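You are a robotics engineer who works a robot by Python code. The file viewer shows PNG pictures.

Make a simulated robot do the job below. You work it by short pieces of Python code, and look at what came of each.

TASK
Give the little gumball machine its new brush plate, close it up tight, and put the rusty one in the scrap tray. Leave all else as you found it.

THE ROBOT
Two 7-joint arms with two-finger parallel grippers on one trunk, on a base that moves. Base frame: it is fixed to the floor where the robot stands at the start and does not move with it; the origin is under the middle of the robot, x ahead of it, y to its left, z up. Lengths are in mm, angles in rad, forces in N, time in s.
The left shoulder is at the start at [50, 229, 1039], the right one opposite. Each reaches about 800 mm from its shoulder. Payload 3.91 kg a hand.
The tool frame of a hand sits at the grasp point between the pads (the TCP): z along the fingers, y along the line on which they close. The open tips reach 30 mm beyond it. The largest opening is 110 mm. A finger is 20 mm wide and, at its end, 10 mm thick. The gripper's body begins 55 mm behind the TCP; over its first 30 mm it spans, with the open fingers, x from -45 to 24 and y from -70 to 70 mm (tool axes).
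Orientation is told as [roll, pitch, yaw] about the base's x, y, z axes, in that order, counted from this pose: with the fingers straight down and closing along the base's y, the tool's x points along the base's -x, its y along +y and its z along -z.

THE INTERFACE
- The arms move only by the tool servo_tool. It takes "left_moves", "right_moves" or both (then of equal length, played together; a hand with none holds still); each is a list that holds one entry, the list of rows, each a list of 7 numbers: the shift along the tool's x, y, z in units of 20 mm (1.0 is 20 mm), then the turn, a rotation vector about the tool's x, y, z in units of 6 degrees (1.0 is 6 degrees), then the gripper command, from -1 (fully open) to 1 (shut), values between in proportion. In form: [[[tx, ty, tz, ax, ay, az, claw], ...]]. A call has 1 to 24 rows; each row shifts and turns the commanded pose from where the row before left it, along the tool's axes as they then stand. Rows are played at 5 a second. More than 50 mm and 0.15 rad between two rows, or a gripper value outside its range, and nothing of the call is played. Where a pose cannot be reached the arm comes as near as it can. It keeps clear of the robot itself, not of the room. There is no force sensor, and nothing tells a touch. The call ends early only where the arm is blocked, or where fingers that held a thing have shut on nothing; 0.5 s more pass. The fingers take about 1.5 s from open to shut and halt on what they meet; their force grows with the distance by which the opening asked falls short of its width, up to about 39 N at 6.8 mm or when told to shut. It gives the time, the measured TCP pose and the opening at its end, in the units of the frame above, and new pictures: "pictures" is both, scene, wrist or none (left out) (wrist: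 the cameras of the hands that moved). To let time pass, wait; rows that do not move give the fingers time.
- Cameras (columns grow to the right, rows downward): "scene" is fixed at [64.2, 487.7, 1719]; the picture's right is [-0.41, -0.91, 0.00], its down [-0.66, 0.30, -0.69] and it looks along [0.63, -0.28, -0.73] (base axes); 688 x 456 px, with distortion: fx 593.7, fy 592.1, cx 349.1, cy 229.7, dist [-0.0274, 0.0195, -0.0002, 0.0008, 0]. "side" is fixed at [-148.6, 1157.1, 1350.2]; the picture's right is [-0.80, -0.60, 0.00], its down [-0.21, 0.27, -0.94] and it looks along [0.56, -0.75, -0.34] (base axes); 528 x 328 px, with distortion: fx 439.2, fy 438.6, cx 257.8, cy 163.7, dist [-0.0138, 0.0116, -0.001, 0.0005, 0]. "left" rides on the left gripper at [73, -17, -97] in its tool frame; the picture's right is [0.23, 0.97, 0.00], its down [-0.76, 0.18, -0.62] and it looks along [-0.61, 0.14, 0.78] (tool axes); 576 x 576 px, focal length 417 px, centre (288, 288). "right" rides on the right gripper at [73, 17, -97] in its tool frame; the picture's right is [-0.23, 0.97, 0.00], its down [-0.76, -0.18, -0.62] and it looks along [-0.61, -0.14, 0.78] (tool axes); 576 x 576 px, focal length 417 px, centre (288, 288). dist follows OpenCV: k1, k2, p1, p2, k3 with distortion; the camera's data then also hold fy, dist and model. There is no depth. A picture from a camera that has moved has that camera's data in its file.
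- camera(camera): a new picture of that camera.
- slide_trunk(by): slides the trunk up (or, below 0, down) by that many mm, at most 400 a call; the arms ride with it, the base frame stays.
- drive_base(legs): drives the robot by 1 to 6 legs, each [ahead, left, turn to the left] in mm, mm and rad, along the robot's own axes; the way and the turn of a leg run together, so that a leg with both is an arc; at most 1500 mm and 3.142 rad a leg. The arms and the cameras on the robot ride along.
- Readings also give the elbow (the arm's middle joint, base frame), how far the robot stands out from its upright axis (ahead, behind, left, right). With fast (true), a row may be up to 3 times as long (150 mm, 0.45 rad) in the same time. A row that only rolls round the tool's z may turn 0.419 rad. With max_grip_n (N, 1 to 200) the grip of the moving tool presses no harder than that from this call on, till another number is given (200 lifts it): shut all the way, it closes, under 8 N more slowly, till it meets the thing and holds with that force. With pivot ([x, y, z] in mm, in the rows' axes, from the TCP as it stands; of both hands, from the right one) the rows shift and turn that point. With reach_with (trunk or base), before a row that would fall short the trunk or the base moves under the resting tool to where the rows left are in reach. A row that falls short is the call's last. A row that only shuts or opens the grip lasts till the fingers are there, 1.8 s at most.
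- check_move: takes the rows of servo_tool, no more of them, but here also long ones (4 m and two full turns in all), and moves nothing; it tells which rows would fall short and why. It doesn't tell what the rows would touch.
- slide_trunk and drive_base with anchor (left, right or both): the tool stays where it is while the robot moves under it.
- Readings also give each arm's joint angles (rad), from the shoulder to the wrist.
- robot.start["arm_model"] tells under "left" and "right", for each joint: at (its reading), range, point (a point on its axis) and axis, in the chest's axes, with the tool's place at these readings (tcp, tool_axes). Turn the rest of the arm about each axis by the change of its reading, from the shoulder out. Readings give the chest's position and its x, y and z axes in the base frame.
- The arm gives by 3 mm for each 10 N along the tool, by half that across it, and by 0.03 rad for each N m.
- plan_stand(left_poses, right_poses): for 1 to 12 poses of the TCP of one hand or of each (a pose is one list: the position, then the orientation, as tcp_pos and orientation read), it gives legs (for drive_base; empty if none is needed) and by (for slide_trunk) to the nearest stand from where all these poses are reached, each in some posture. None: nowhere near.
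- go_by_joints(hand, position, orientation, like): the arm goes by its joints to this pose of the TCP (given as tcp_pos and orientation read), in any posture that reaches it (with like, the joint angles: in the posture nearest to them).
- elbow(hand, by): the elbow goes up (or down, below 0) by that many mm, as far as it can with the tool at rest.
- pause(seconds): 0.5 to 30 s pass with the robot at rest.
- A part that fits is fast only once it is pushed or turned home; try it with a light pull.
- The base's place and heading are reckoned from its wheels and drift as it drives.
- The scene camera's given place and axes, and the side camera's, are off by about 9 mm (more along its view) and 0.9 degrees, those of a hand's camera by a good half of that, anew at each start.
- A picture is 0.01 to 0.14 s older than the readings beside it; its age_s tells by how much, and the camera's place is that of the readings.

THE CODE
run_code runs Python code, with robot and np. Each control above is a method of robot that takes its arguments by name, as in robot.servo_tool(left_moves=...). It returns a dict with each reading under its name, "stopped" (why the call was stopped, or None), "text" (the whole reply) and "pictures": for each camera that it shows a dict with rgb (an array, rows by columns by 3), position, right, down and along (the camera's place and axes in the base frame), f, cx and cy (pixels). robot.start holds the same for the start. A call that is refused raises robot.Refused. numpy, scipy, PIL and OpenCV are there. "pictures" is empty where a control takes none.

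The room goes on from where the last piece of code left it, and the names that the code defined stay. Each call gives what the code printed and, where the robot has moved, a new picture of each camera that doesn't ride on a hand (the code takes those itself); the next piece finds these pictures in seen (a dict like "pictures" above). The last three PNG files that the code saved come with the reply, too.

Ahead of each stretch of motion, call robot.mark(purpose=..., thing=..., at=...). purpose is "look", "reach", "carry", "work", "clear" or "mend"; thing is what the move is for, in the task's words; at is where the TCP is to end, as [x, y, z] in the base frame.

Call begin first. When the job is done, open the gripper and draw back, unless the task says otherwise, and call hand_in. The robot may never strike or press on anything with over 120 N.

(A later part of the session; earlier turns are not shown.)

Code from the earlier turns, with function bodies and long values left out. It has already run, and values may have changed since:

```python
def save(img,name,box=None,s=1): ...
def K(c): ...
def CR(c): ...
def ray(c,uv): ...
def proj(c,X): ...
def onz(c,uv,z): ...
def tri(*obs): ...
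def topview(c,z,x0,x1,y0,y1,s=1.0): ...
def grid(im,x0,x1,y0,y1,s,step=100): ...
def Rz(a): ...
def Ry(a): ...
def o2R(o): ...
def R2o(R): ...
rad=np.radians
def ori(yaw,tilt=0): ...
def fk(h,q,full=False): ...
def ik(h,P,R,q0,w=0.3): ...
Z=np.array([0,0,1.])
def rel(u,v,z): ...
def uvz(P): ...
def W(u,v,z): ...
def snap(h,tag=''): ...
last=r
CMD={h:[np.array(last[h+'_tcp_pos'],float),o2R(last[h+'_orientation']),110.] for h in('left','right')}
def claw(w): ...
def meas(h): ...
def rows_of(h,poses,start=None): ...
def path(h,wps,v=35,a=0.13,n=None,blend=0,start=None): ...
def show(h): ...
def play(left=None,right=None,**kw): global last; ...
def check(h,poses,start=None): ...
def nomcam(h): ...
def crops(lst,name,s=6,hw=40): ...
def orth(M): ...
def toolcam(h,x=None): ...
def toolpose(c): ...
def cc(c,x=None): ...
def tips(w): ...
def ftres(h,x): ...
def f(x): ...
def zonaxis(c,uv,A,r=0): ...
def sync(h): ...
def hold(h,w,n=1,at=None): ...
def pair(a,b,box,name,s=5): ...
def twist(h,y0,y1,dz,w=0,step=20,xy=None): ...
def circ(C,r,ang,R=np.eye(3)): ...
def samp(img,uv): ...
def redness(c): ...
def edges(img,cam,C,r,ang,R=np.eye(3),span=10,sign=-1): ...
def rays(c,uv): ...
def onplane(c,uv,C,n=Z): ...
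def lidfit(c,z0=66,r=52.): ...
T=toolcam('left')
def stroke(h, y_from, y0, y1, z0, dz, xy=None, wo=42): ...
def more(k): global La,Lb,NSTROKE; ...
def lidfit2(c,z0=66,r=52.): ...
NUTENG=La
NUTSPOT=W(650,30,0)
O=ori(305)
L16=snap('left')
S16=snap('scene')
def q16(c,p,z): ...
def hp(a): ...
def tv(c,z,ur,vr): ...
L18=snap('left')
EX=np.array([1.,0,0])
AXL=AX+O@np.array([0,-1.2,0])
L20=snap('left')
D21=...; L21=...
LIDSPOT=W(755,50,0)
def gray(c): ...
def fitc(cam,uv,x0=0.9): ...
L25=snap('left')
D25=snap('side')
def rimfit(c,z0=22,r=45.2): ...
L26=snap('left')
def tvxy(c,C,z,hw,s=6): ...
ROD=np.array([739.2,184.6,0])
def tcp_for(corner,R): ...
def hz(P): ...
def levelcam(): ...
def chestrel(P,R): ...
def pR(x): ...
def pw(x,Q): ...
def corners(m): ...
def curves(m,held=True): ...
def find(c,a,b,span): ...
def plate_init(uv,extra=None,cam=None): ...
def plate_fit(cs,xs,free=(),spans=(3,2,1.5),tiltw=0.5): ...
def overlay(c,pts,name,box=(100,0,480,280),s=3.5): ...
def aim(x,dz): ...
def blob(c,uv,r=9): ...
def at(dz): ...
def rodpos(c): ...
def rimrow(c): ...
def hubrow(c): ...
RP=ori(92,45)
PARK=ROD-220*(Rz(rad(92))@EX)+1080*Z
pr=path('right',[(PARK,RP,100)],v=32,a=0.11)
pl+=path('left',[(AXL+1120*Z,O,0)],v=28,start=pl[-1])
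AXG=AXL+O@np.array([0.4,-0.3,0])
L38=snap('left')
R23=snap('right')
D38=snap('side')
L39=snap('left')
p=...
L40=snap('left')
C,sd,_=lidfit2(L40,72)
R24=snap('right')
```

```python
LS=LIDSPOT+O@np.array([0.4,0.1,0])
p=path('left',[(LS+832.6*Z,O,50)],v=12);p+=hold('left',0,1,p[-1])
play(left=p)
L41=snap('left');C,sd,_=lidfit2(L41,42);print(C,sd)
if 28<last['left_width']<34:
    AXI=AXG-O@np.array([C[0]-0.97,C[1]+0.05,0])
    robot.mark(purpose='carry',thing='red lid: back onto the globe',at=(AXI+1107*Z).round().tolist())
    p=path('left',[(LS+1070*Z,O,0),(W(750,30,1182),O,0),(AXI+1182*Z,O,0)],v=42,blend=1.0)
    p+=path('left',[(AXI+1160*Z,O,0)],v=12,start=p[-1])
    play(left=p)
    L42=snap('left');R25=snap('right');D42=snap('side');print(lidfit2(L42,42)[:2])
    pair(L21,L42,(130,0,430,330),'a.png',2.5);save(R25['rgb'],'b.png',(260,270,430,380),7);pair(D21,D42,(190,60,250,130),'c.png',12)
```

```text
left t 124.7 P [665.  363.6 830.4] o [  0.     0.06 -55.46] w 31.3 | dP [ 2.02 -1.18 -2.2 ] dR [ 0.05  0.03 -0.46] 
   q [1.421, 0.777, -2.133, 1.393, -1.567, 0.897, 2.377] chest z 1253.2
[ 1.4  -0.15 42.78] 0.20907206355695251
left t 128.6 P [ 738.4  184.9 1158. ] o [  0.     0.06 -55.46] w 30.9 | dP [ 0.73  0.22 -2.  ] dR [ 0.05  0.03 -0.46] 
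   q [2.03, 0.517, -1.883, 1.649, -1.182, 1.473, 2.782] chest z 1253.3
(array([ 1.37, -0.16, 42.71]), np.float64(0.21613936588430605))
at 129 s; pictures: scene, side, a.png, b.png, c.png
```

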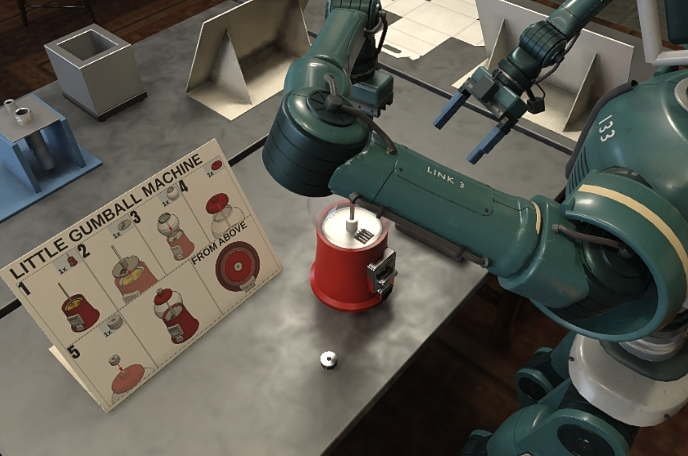

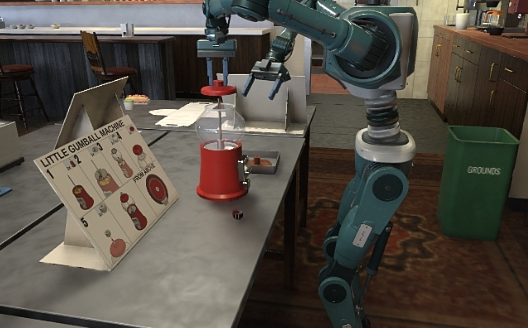

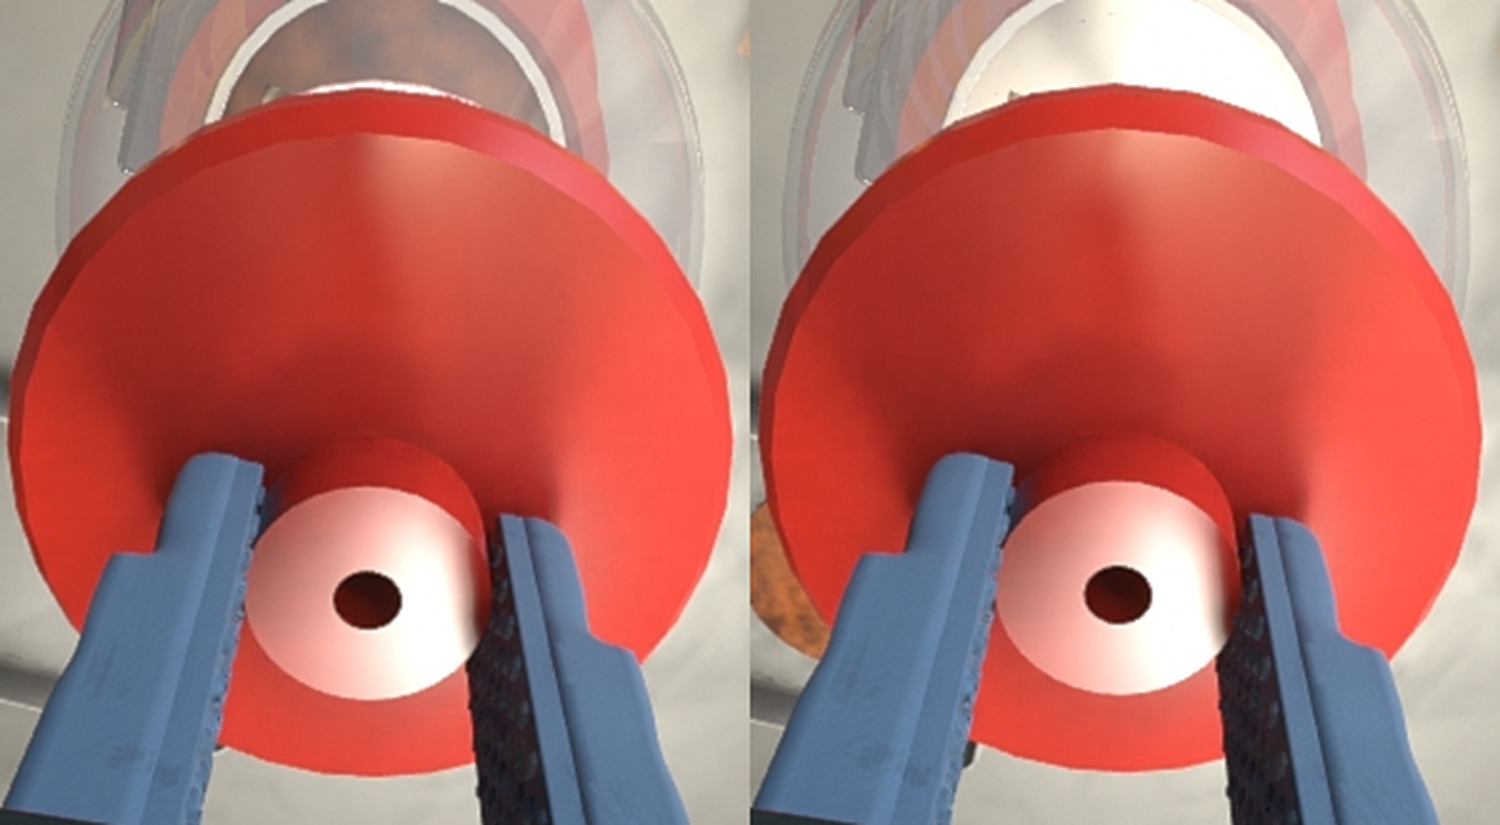

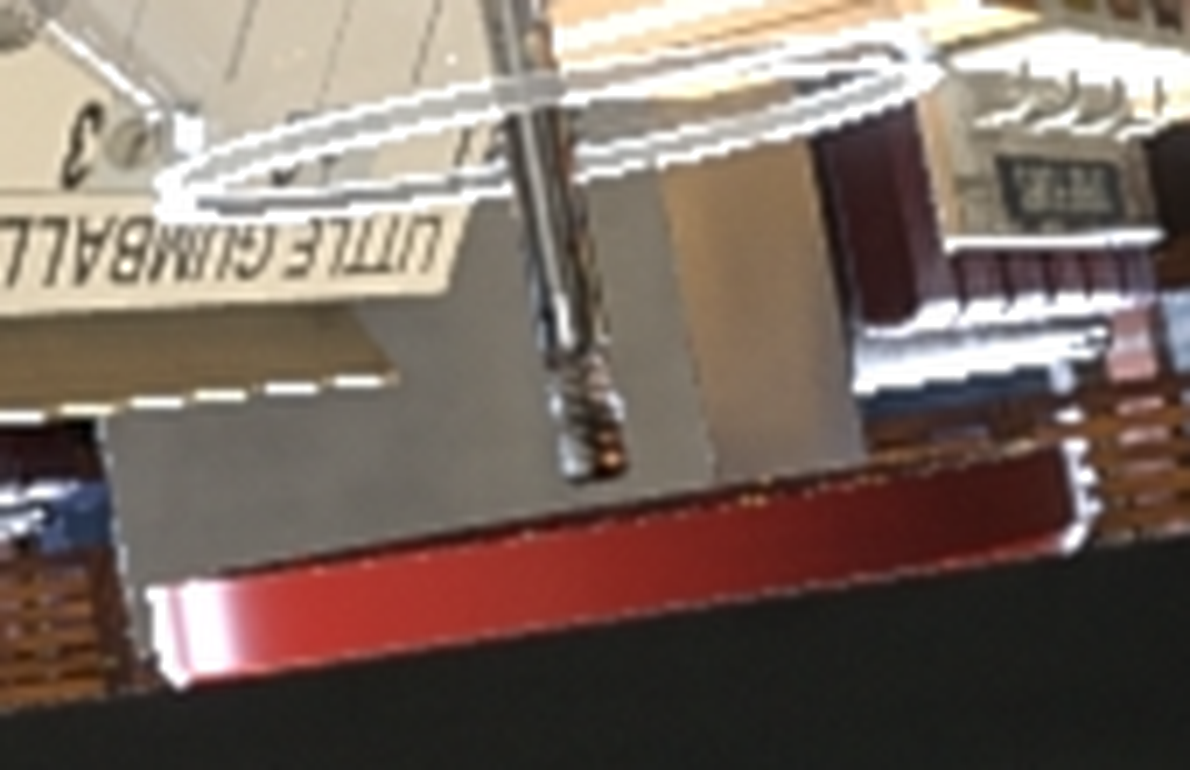

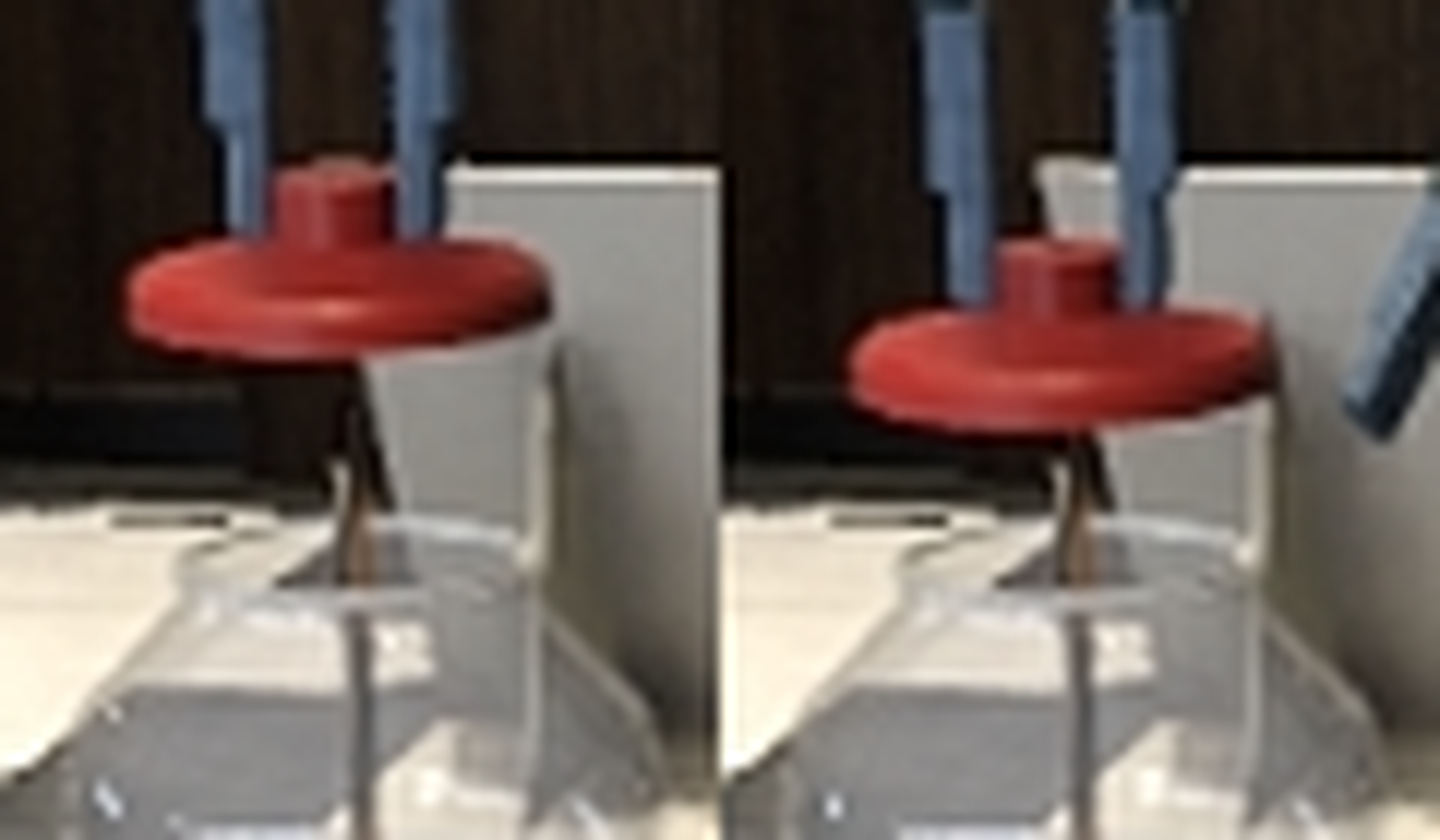

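```python
play(left=path('left',[(AXI+1134*Z,O,0)],v=6))
dz=meas('left')[0][2]-CMD['left'][0][2]
L43=snap('left');print(lidfit2(L43,42)[:2],dz)
if dz<0.3:
    p=path('left',[(AXI+1116*Z,O,0)],v=7);p+=path('left',[(AXI+1105.5*Z,O,0)],v=5,start=p[-1])
    play(left=p)
L44=snap('left');R26=snap('right');D44=snap('side');print(lidfit2(L44,42)[:2])
pair(L20,L44,(130,0,430,330),'a.png',2.5);save(R26['rgb'],'b.png',(250,250,430,380),7)
```

```text
left t 130.1 P [ 738.9  184.7 1133.1] o [  0.     0.06 -55.46] w 30.9 | dP [ 1.23  0.02 -0.9 ] dR [ 0.05  0.03 -0.46] 
   q [1.99, 0.522, -1.906, 1.674, -1.222, 1.426, 2.798] chest z 1253.3
(array([ 1.42, -0.12, 42.9 ]), np.float64(0.2404126555712054)) -0.900000000000091
left t 131.8 P [ 738.5  184.9 1106.2] o [  0.     0.06 -55.46] w 30.9 | dP [0.83 0.22 0.7 ] dR [ 0.05  0.03 -0.46] 
   q [1.948, 0.52, -1.93, 1.689, -1.262, 1.379, 2.812] chest z 1253.4
(array([ 1.42, -0.1 , 42.86]), np.float64(0.2543169246899524))
at 132 s; pictures: scene, side, a.png, b.png
```

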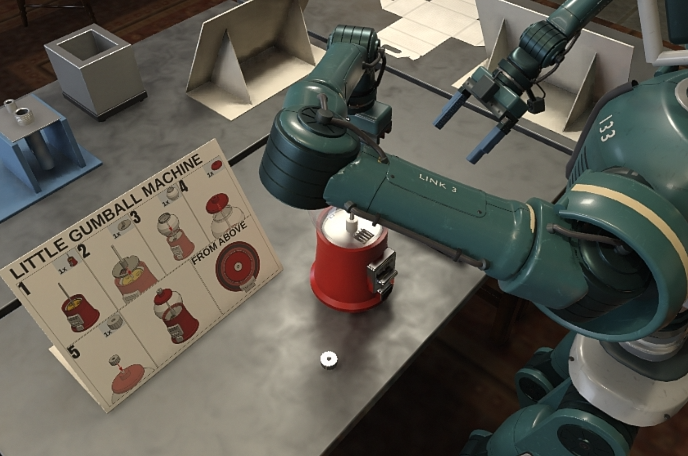

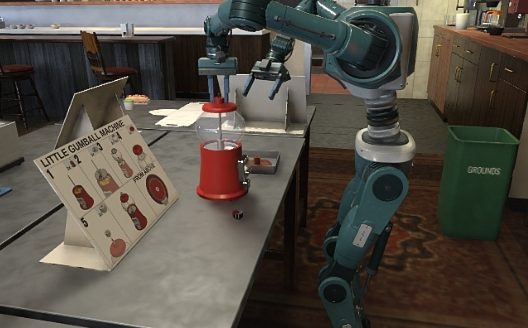

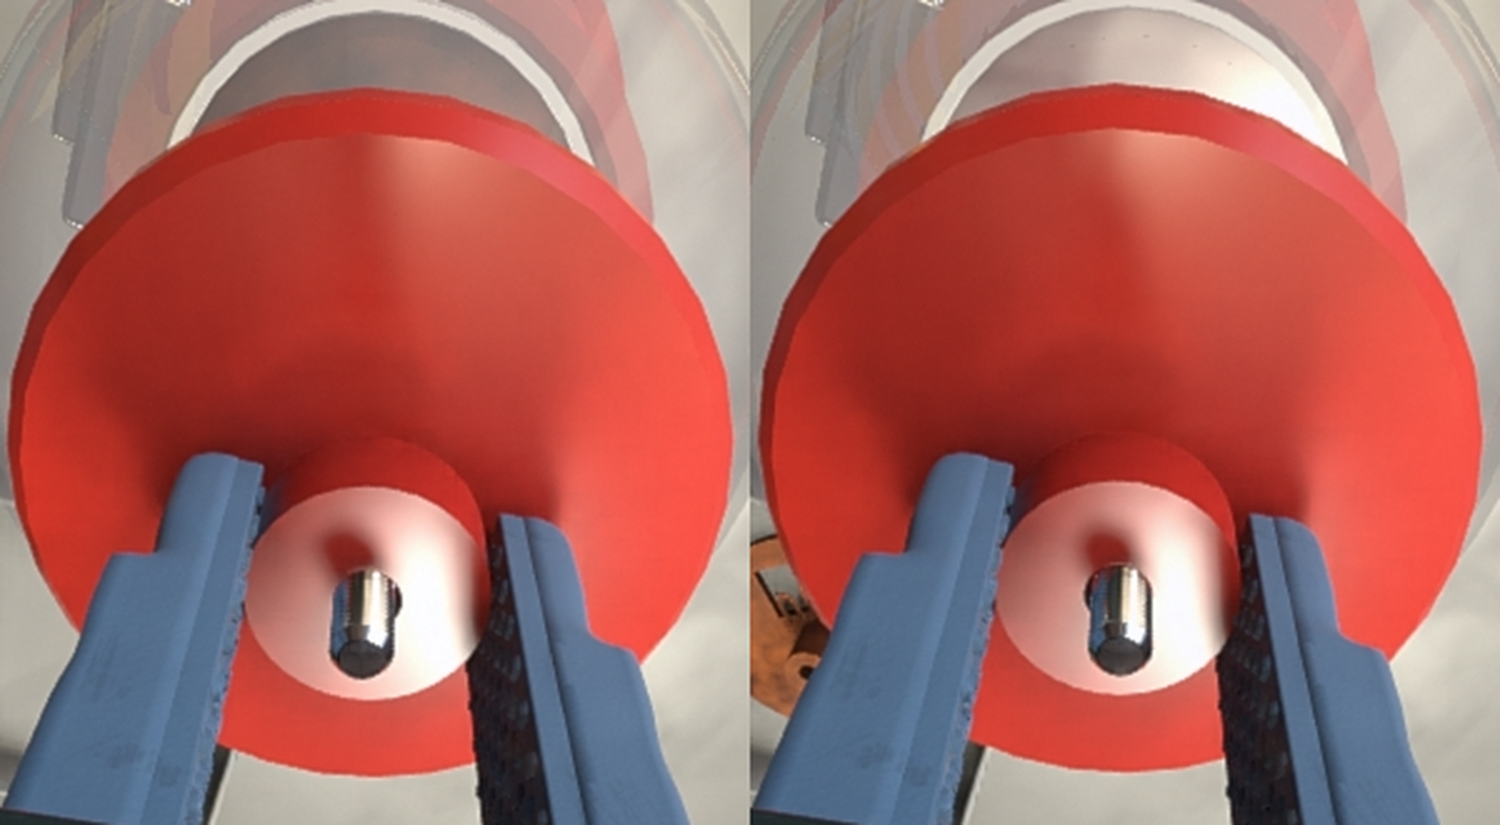

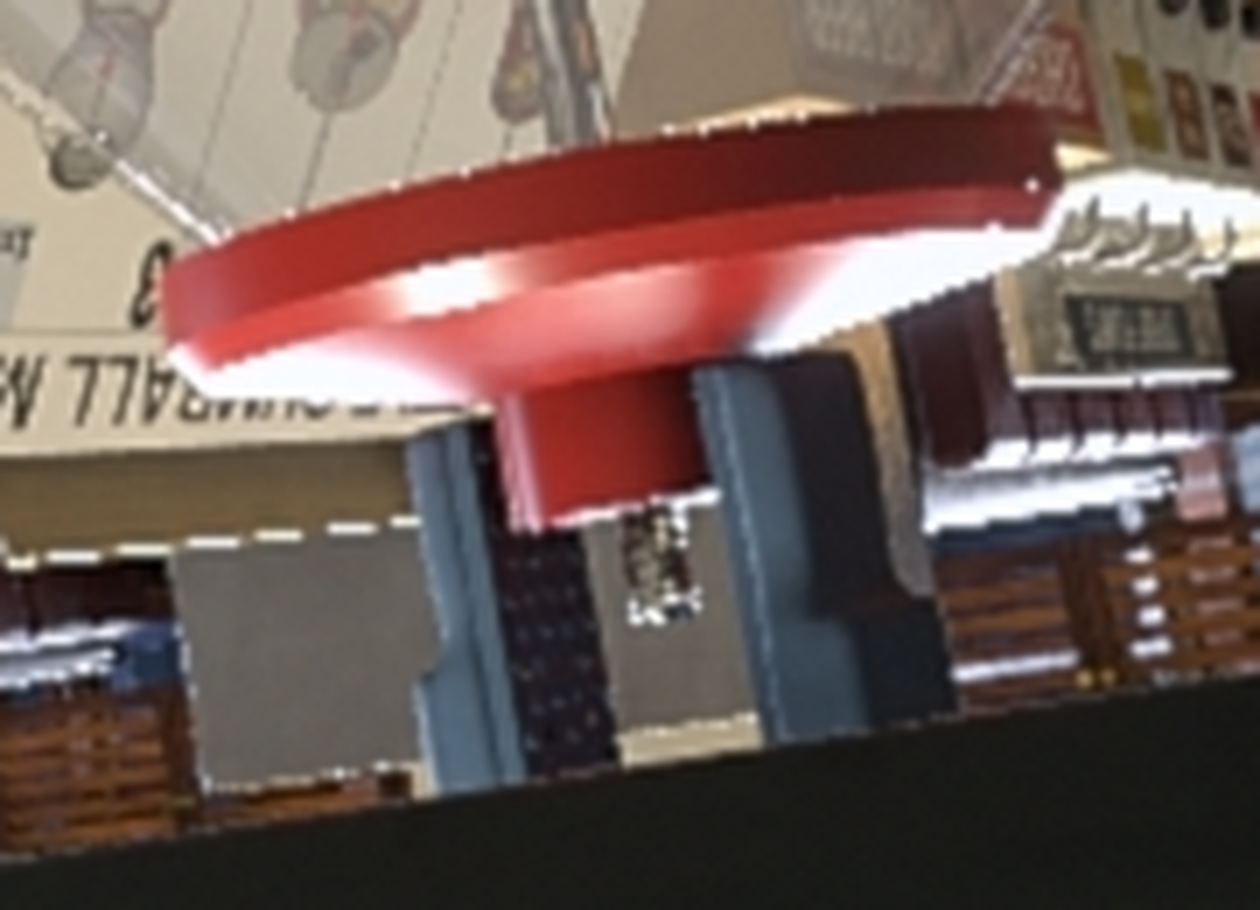

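```python
robot.mark(purpose='clear',thing='red lid',at=(AXI+1160*Z).round().tolist())
AXI2=AXI+O@np.array([0,0.4,0])
p=path('left',[(AXI2+1108.5*Z,O,0)],n=1);p+=hold('left',50,1,p[-1])
play(left=p)
L45=snap('left');print(lidfit2(L45,42)[:2])
robot.mark(purpose='reach',thing='top nut',at=(NUTSPOT+816*Z).round().tolist())
p=path('left',[(AXI2+1135*Z,O,50)],n=2)
p+=path('left',[(AXI2+1170*Z,O,50),(W(690,-10,1150),O,50),(NUTSPOT+1020*Z,O,50),(NUTSPOT+845*Z,O,50)],v=42,blend=0.9,start=p[-1])
play(left=p)
L46=snap('left');R27=snap('right');S46=snap('scene')
pair(L18,L46,(190,130,370,300),'a.png',4);pair(S16,S46,(300,140,405,255),'b.png',7)
print(proj(T,[[0.7,0,17.5+28]]))
```

```text
left t 132.5 P [ 740.   185.1 1106.7] o [  0.     0.06 -55.46] w 50.0 | dP [ 2.01  0.19 -1.8 ] dR [ 0.05  0.03 -0.46] 
   q [1.948, 0.52, -1.93, 1.688, -1.262, 1.379, 2.81] chest z 1253.3
(array([ 0.88, -0.86, 42.71]), np.float64(0.24747669204364797))
left t 136.3 P [576.4 302.  843.4] o [  0.     0.06 -55.46] w 50.0 | dP [-0.02  0.11 -1.6 ] dR [ 0.05  0.03 -0.46] 
   q [1.368, 1.019, -2.075, 1.868, -1.922, 0.972, 2.717] chest z 1253.2
[[278.74 198.61]]
at 136 s; pictures: scene, side, a.png, b.png
```

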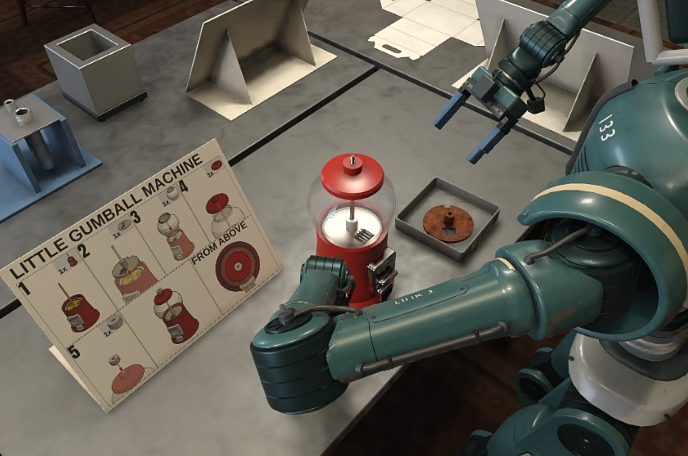

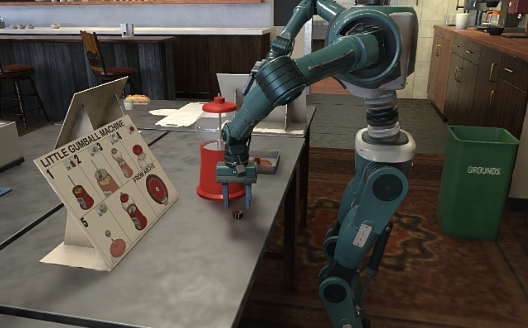

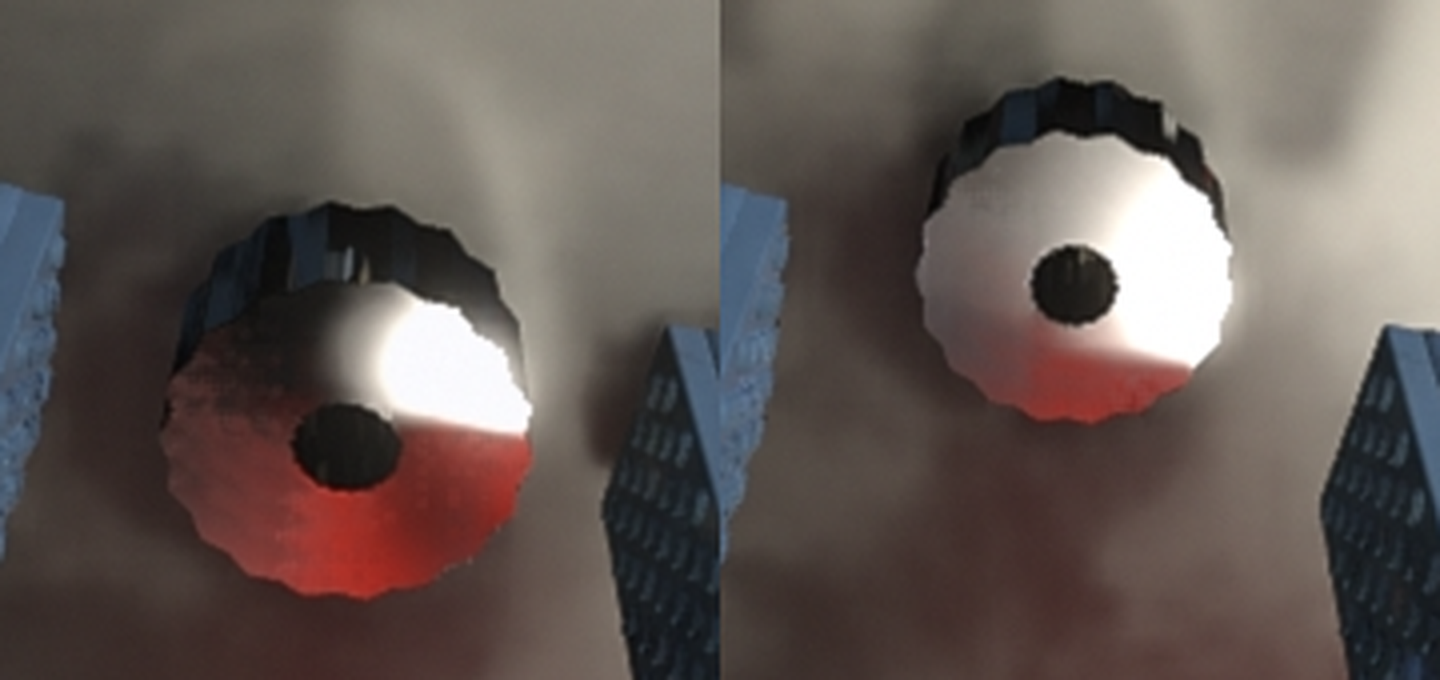

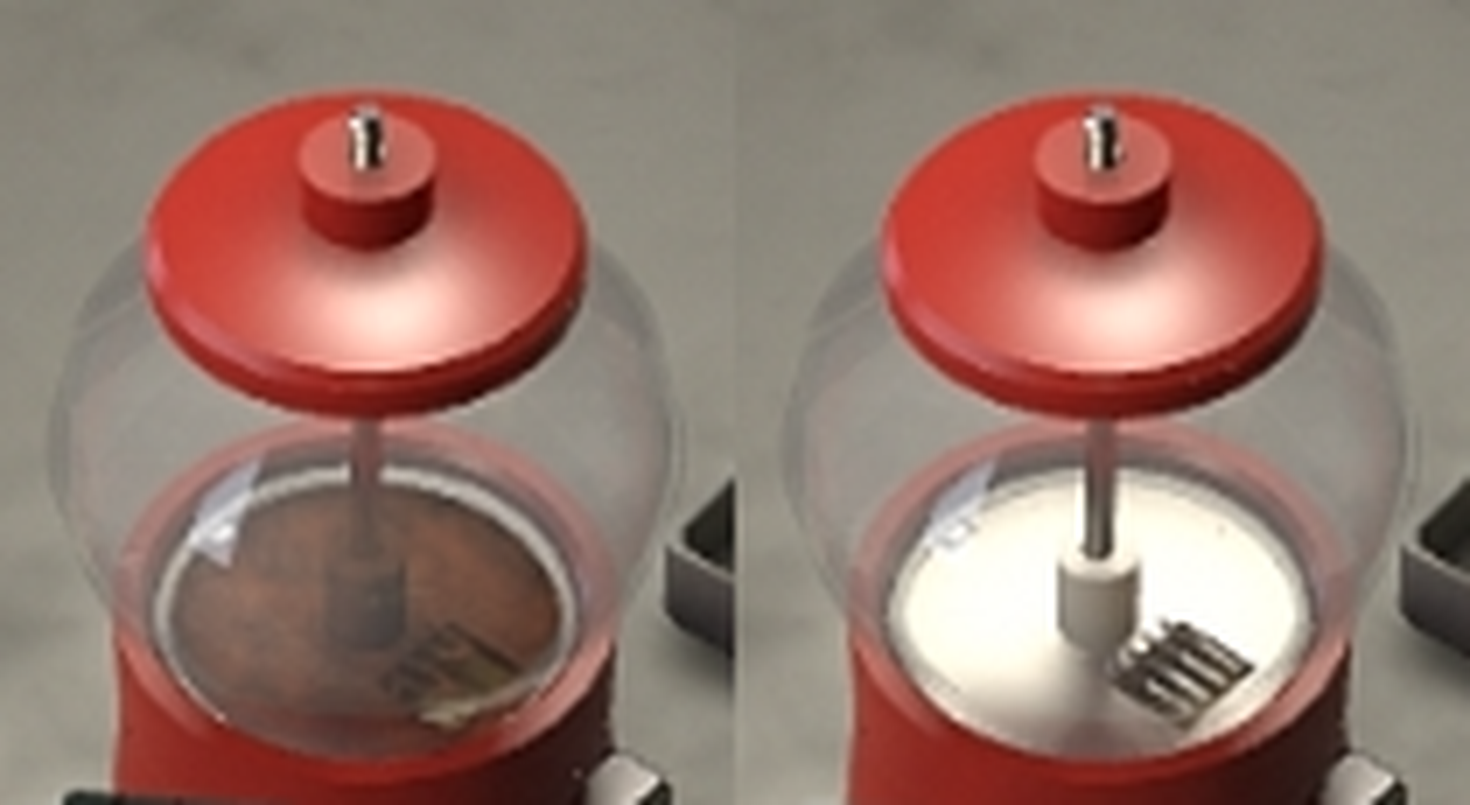

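```python
q=onz(T,(278.5,201),46.4);print(q)
NS=NUTSPOT+O@np.array([q[0]-0.8,q[1],0])
p=path('left',[(NS+816.3*Z,O,44)],v=12);p+=hold('left',0,1,p[-1])
play(left=p)
L47=snap('left')
if 27<last['left_width']<31:
    robot.mark(purpose='carry',thing='top nut: onto the rod',at=(AXI2+1135*Z).round().tolist())
    p=path('left',[(NS+1030*Z,O,0),(W(690,-10,1155),O,0),(AXI2+1172*Z,O,0)],v=42,blend=0.9)
    p+=path('left',[(AXI2+1146*Z,O,0)],v=12,start=p[-1])
    play(left=p)
    L48=snap('left');R28=snap('right');print(lidfit2(L48,80)[:2])
    pair(L47,L48,(210,130,350,300),'a.png',5);save(R28['rgb'],'b.png',(290,290,400,370),10);pair(L16,L47,(210,130,350,300),'c.png',5)
```

```text
[-0.74  0.19 46.4 ]
left t 138.1 P [579.3 301.7 814.5] o [  0.     0.06 -55.46] w 28.4 | dP [ 1.84  0.96 -1.8 ] dR [ 0.05  0.03 -0.46] 
   q [1.3, 0.97, -2.075, 1.794, -1.95, 0.918, 2.724] chest z 1253.2
left t 142.1 P [ 738.9  184.  1145.7] o [  0.     0.06 -55.46] w 28.4 | dP [ 0.91 -0.91 -0.3 ] dR [ 0.05  0.03 -0.46] 
   q [1.873, 0.546, -1.717, 1.663, -1.314, 1.562, 2.827] chest z 1253.1
(array([ 0.67, -0.76, 79.77]), np.float64(0.19436089392101152))
at 142 s; pictures: scene, side, a.png, b.png, c.png
```

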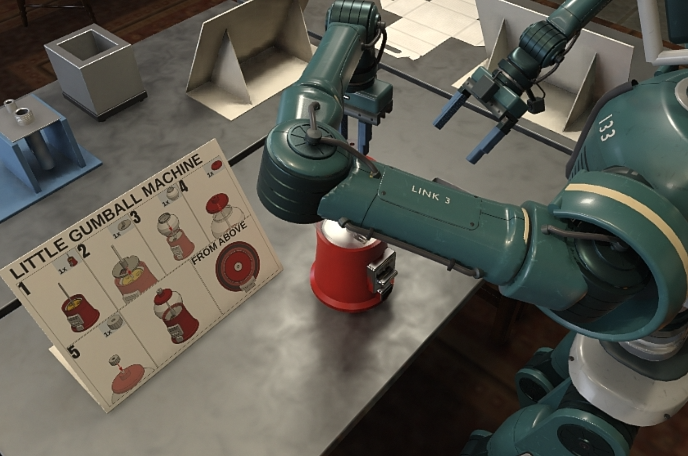

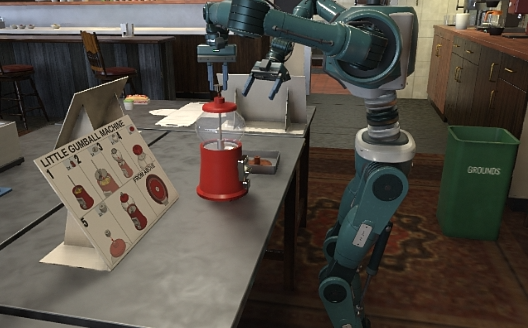

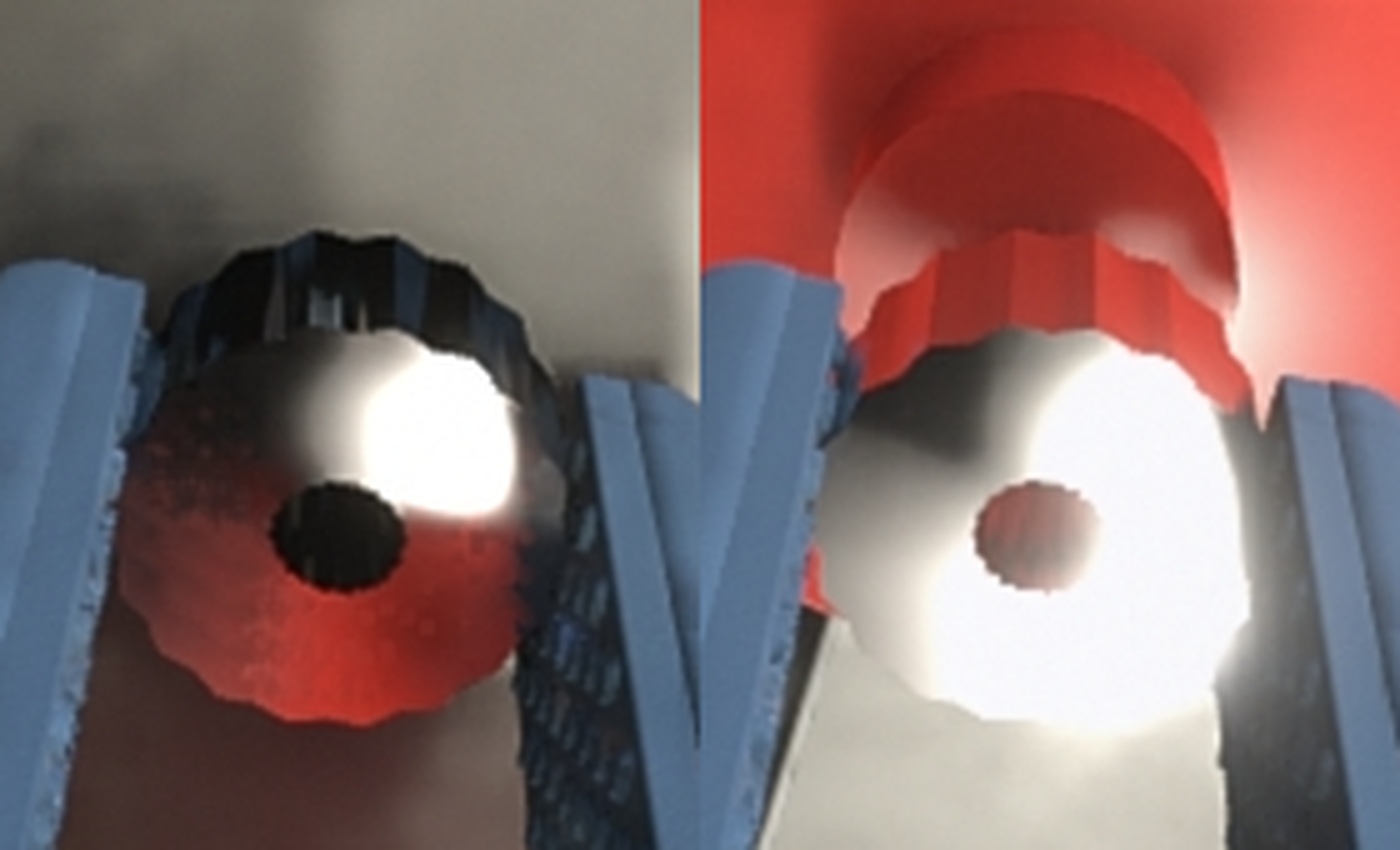

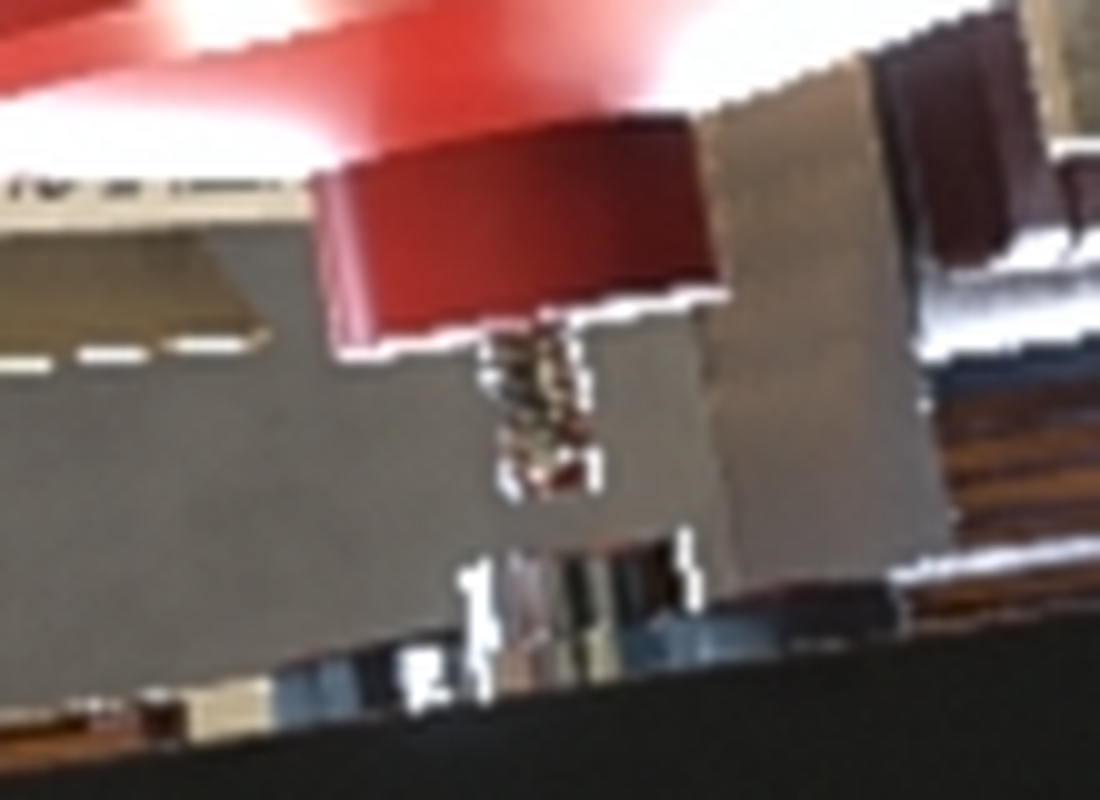

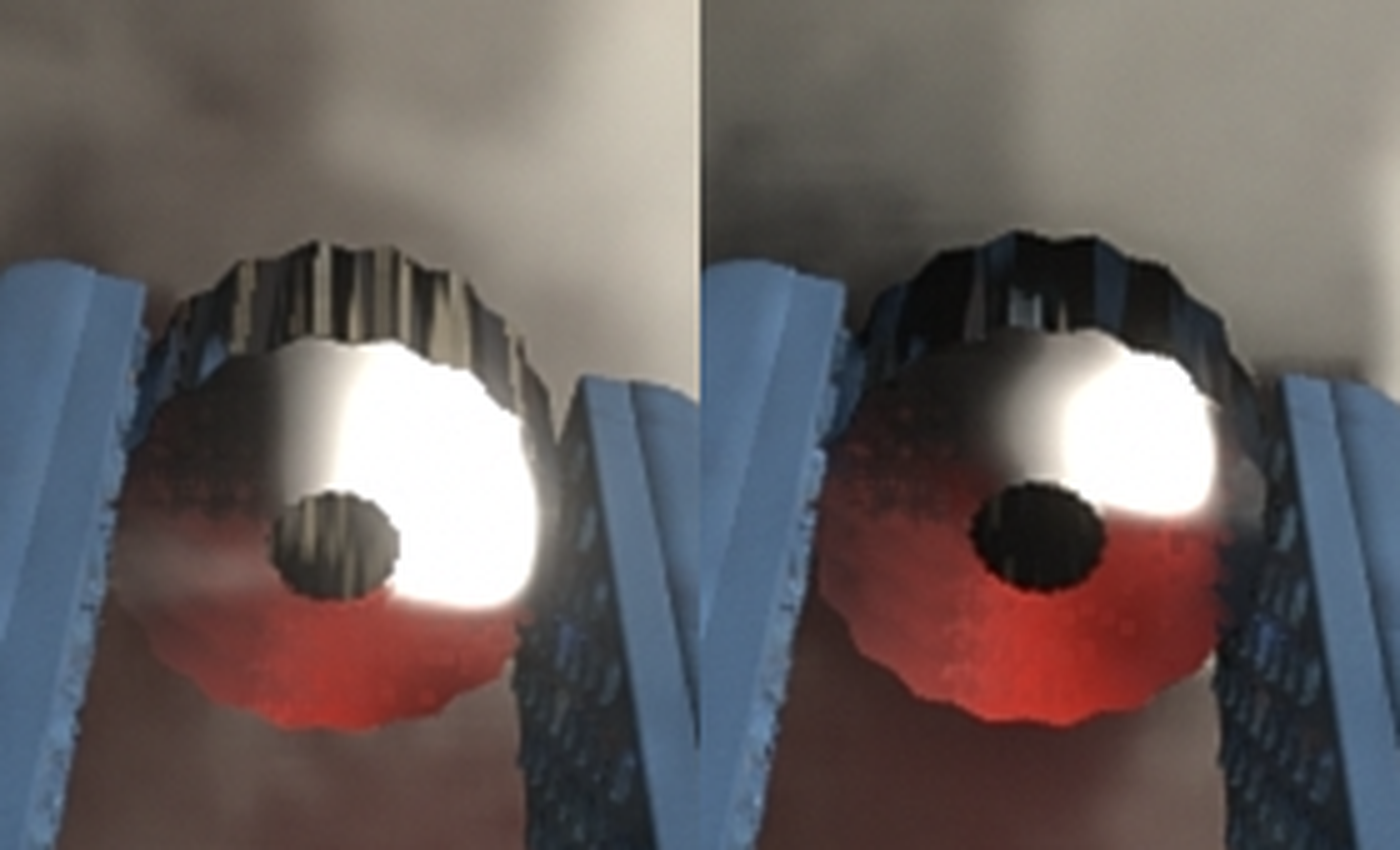

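```python
AXN=AXI2+O@np.array([-0.7,-0.6,0]);print(AXN)
p=path('left',[(AXN+1143*Z,O,0)],n=1);p+=path('left',[(AXN+1131.5*Z,O,0)],v=4,start=p[-1])
play(left=p)
L49=snap('left');R29=snap('right');print(lidfit2(L49,67)[:2])
pair(NUTENG,L49,(210,130,350,300),'a.png',5);save(R29['rgb'],'b.png',(290,290,400,370),10)
```

```text
[737.9  183.99   0.  ]
left t 143.4 P [ 739.8  182.7 1131.9] o [  0.06   0.06 -55.58] w 28.4 | dP [ 1.9  -1.29  0.4 ] dR [ 0.08 -0.01 -0.58] 
   q [1.871, 0.545, -1.754, 1.674, -1.319, 1.522, 2.829] chest z 1253.3
(array([ 1.86, -0.63, 66.5 ]), np.float64(0.1840679555856113))
at 143 s; pictures: scene, side, a.png, b.png
```

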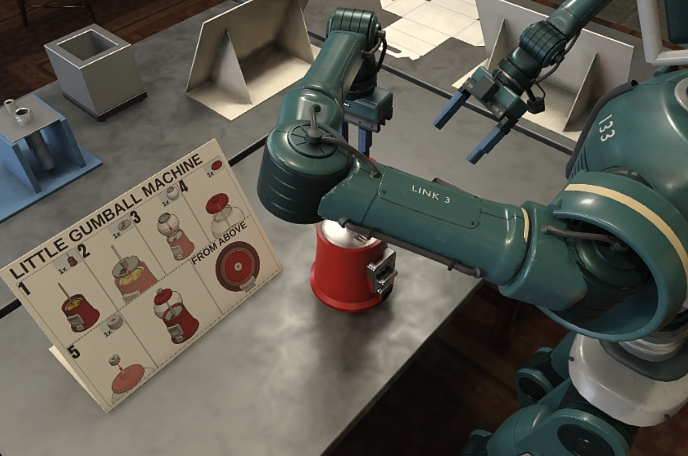

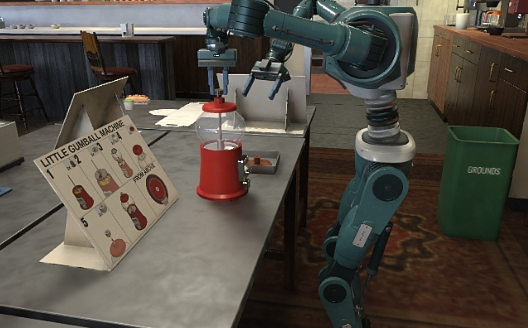

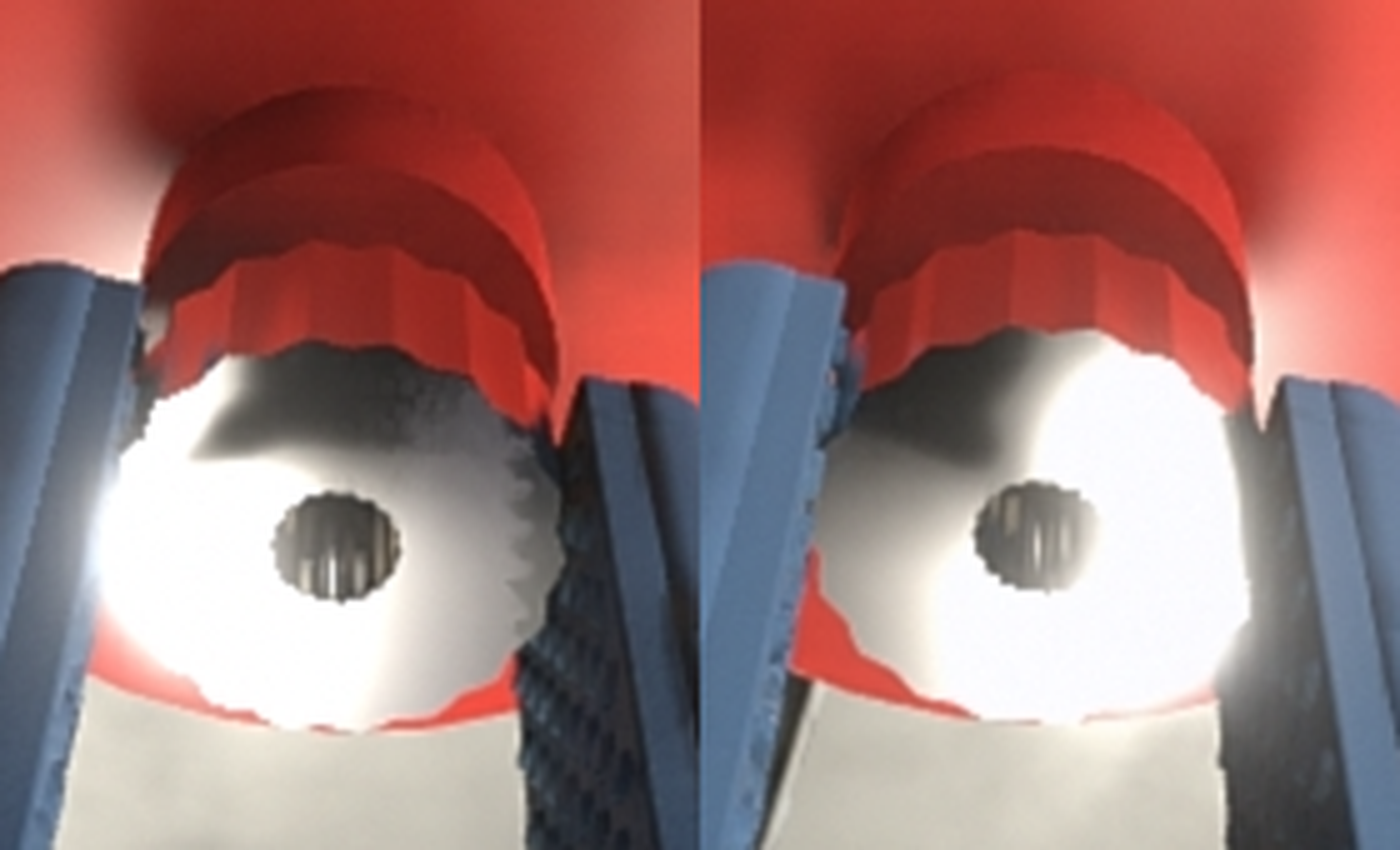

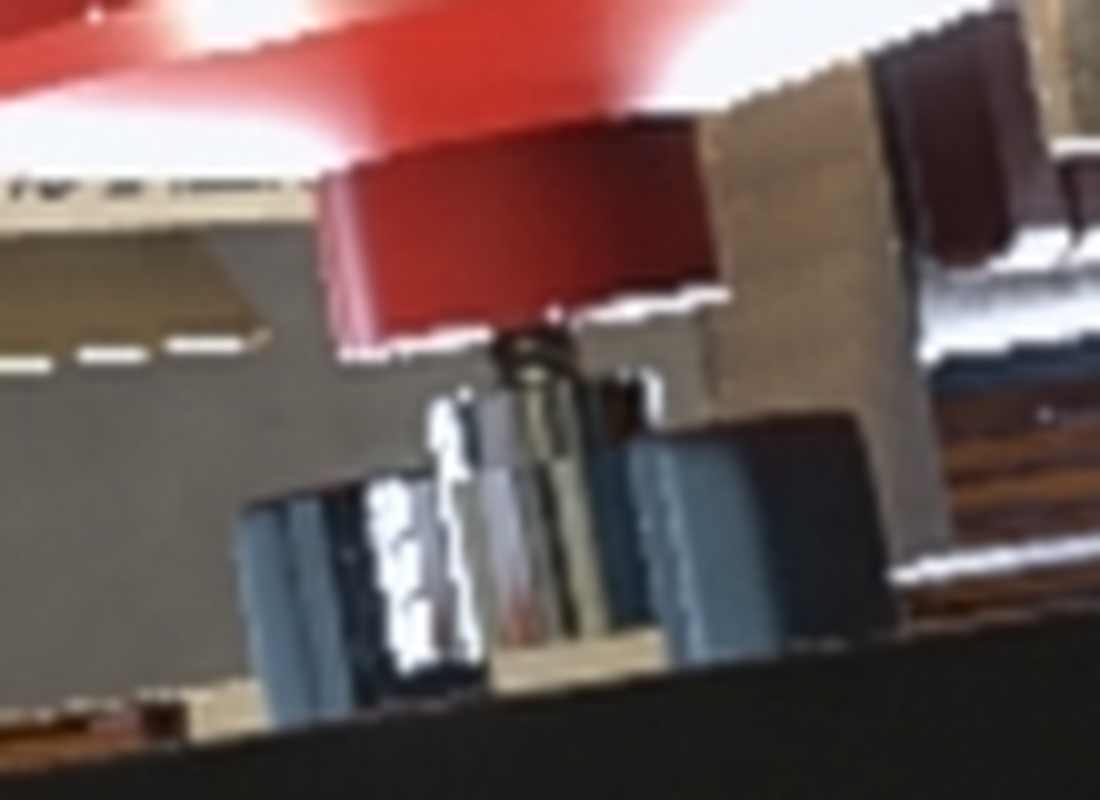

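```python
robot.mark(purpose='work',thing='top nut: screw down tight',at=[739,185,1127])
AXS=np.array([738.3,185.1])
play(left=twist('left',305,-18,-1.6,0,step=21,xy=AXS))
L50=snap('left');R30=snap('right');print(lidfit2(L50,66)[:2])
pair(L49,L50,(210,130,350,300),'a.png',5);pair(R29,R30,(305,295,385,365),'b.png',9)
```

```text
left t 147.2 P [ 739.6  184.1 1128.7] o [ -0.11  -0.17 -18.74] w 28.4 | dP [ 1.3 -1.  -1.2] dR [-0.16 -0.13 -0.74] 
   q [1.655, 0.555, -1.475, 1.674, -1.485, 1.702, -2.784] chest z 1252.9
(array([ 2.22, -0.44, 65.2 ]), np.float64(0.1248290497720923))
at 147 s; pictures: scene, side, a.png, b.png
```

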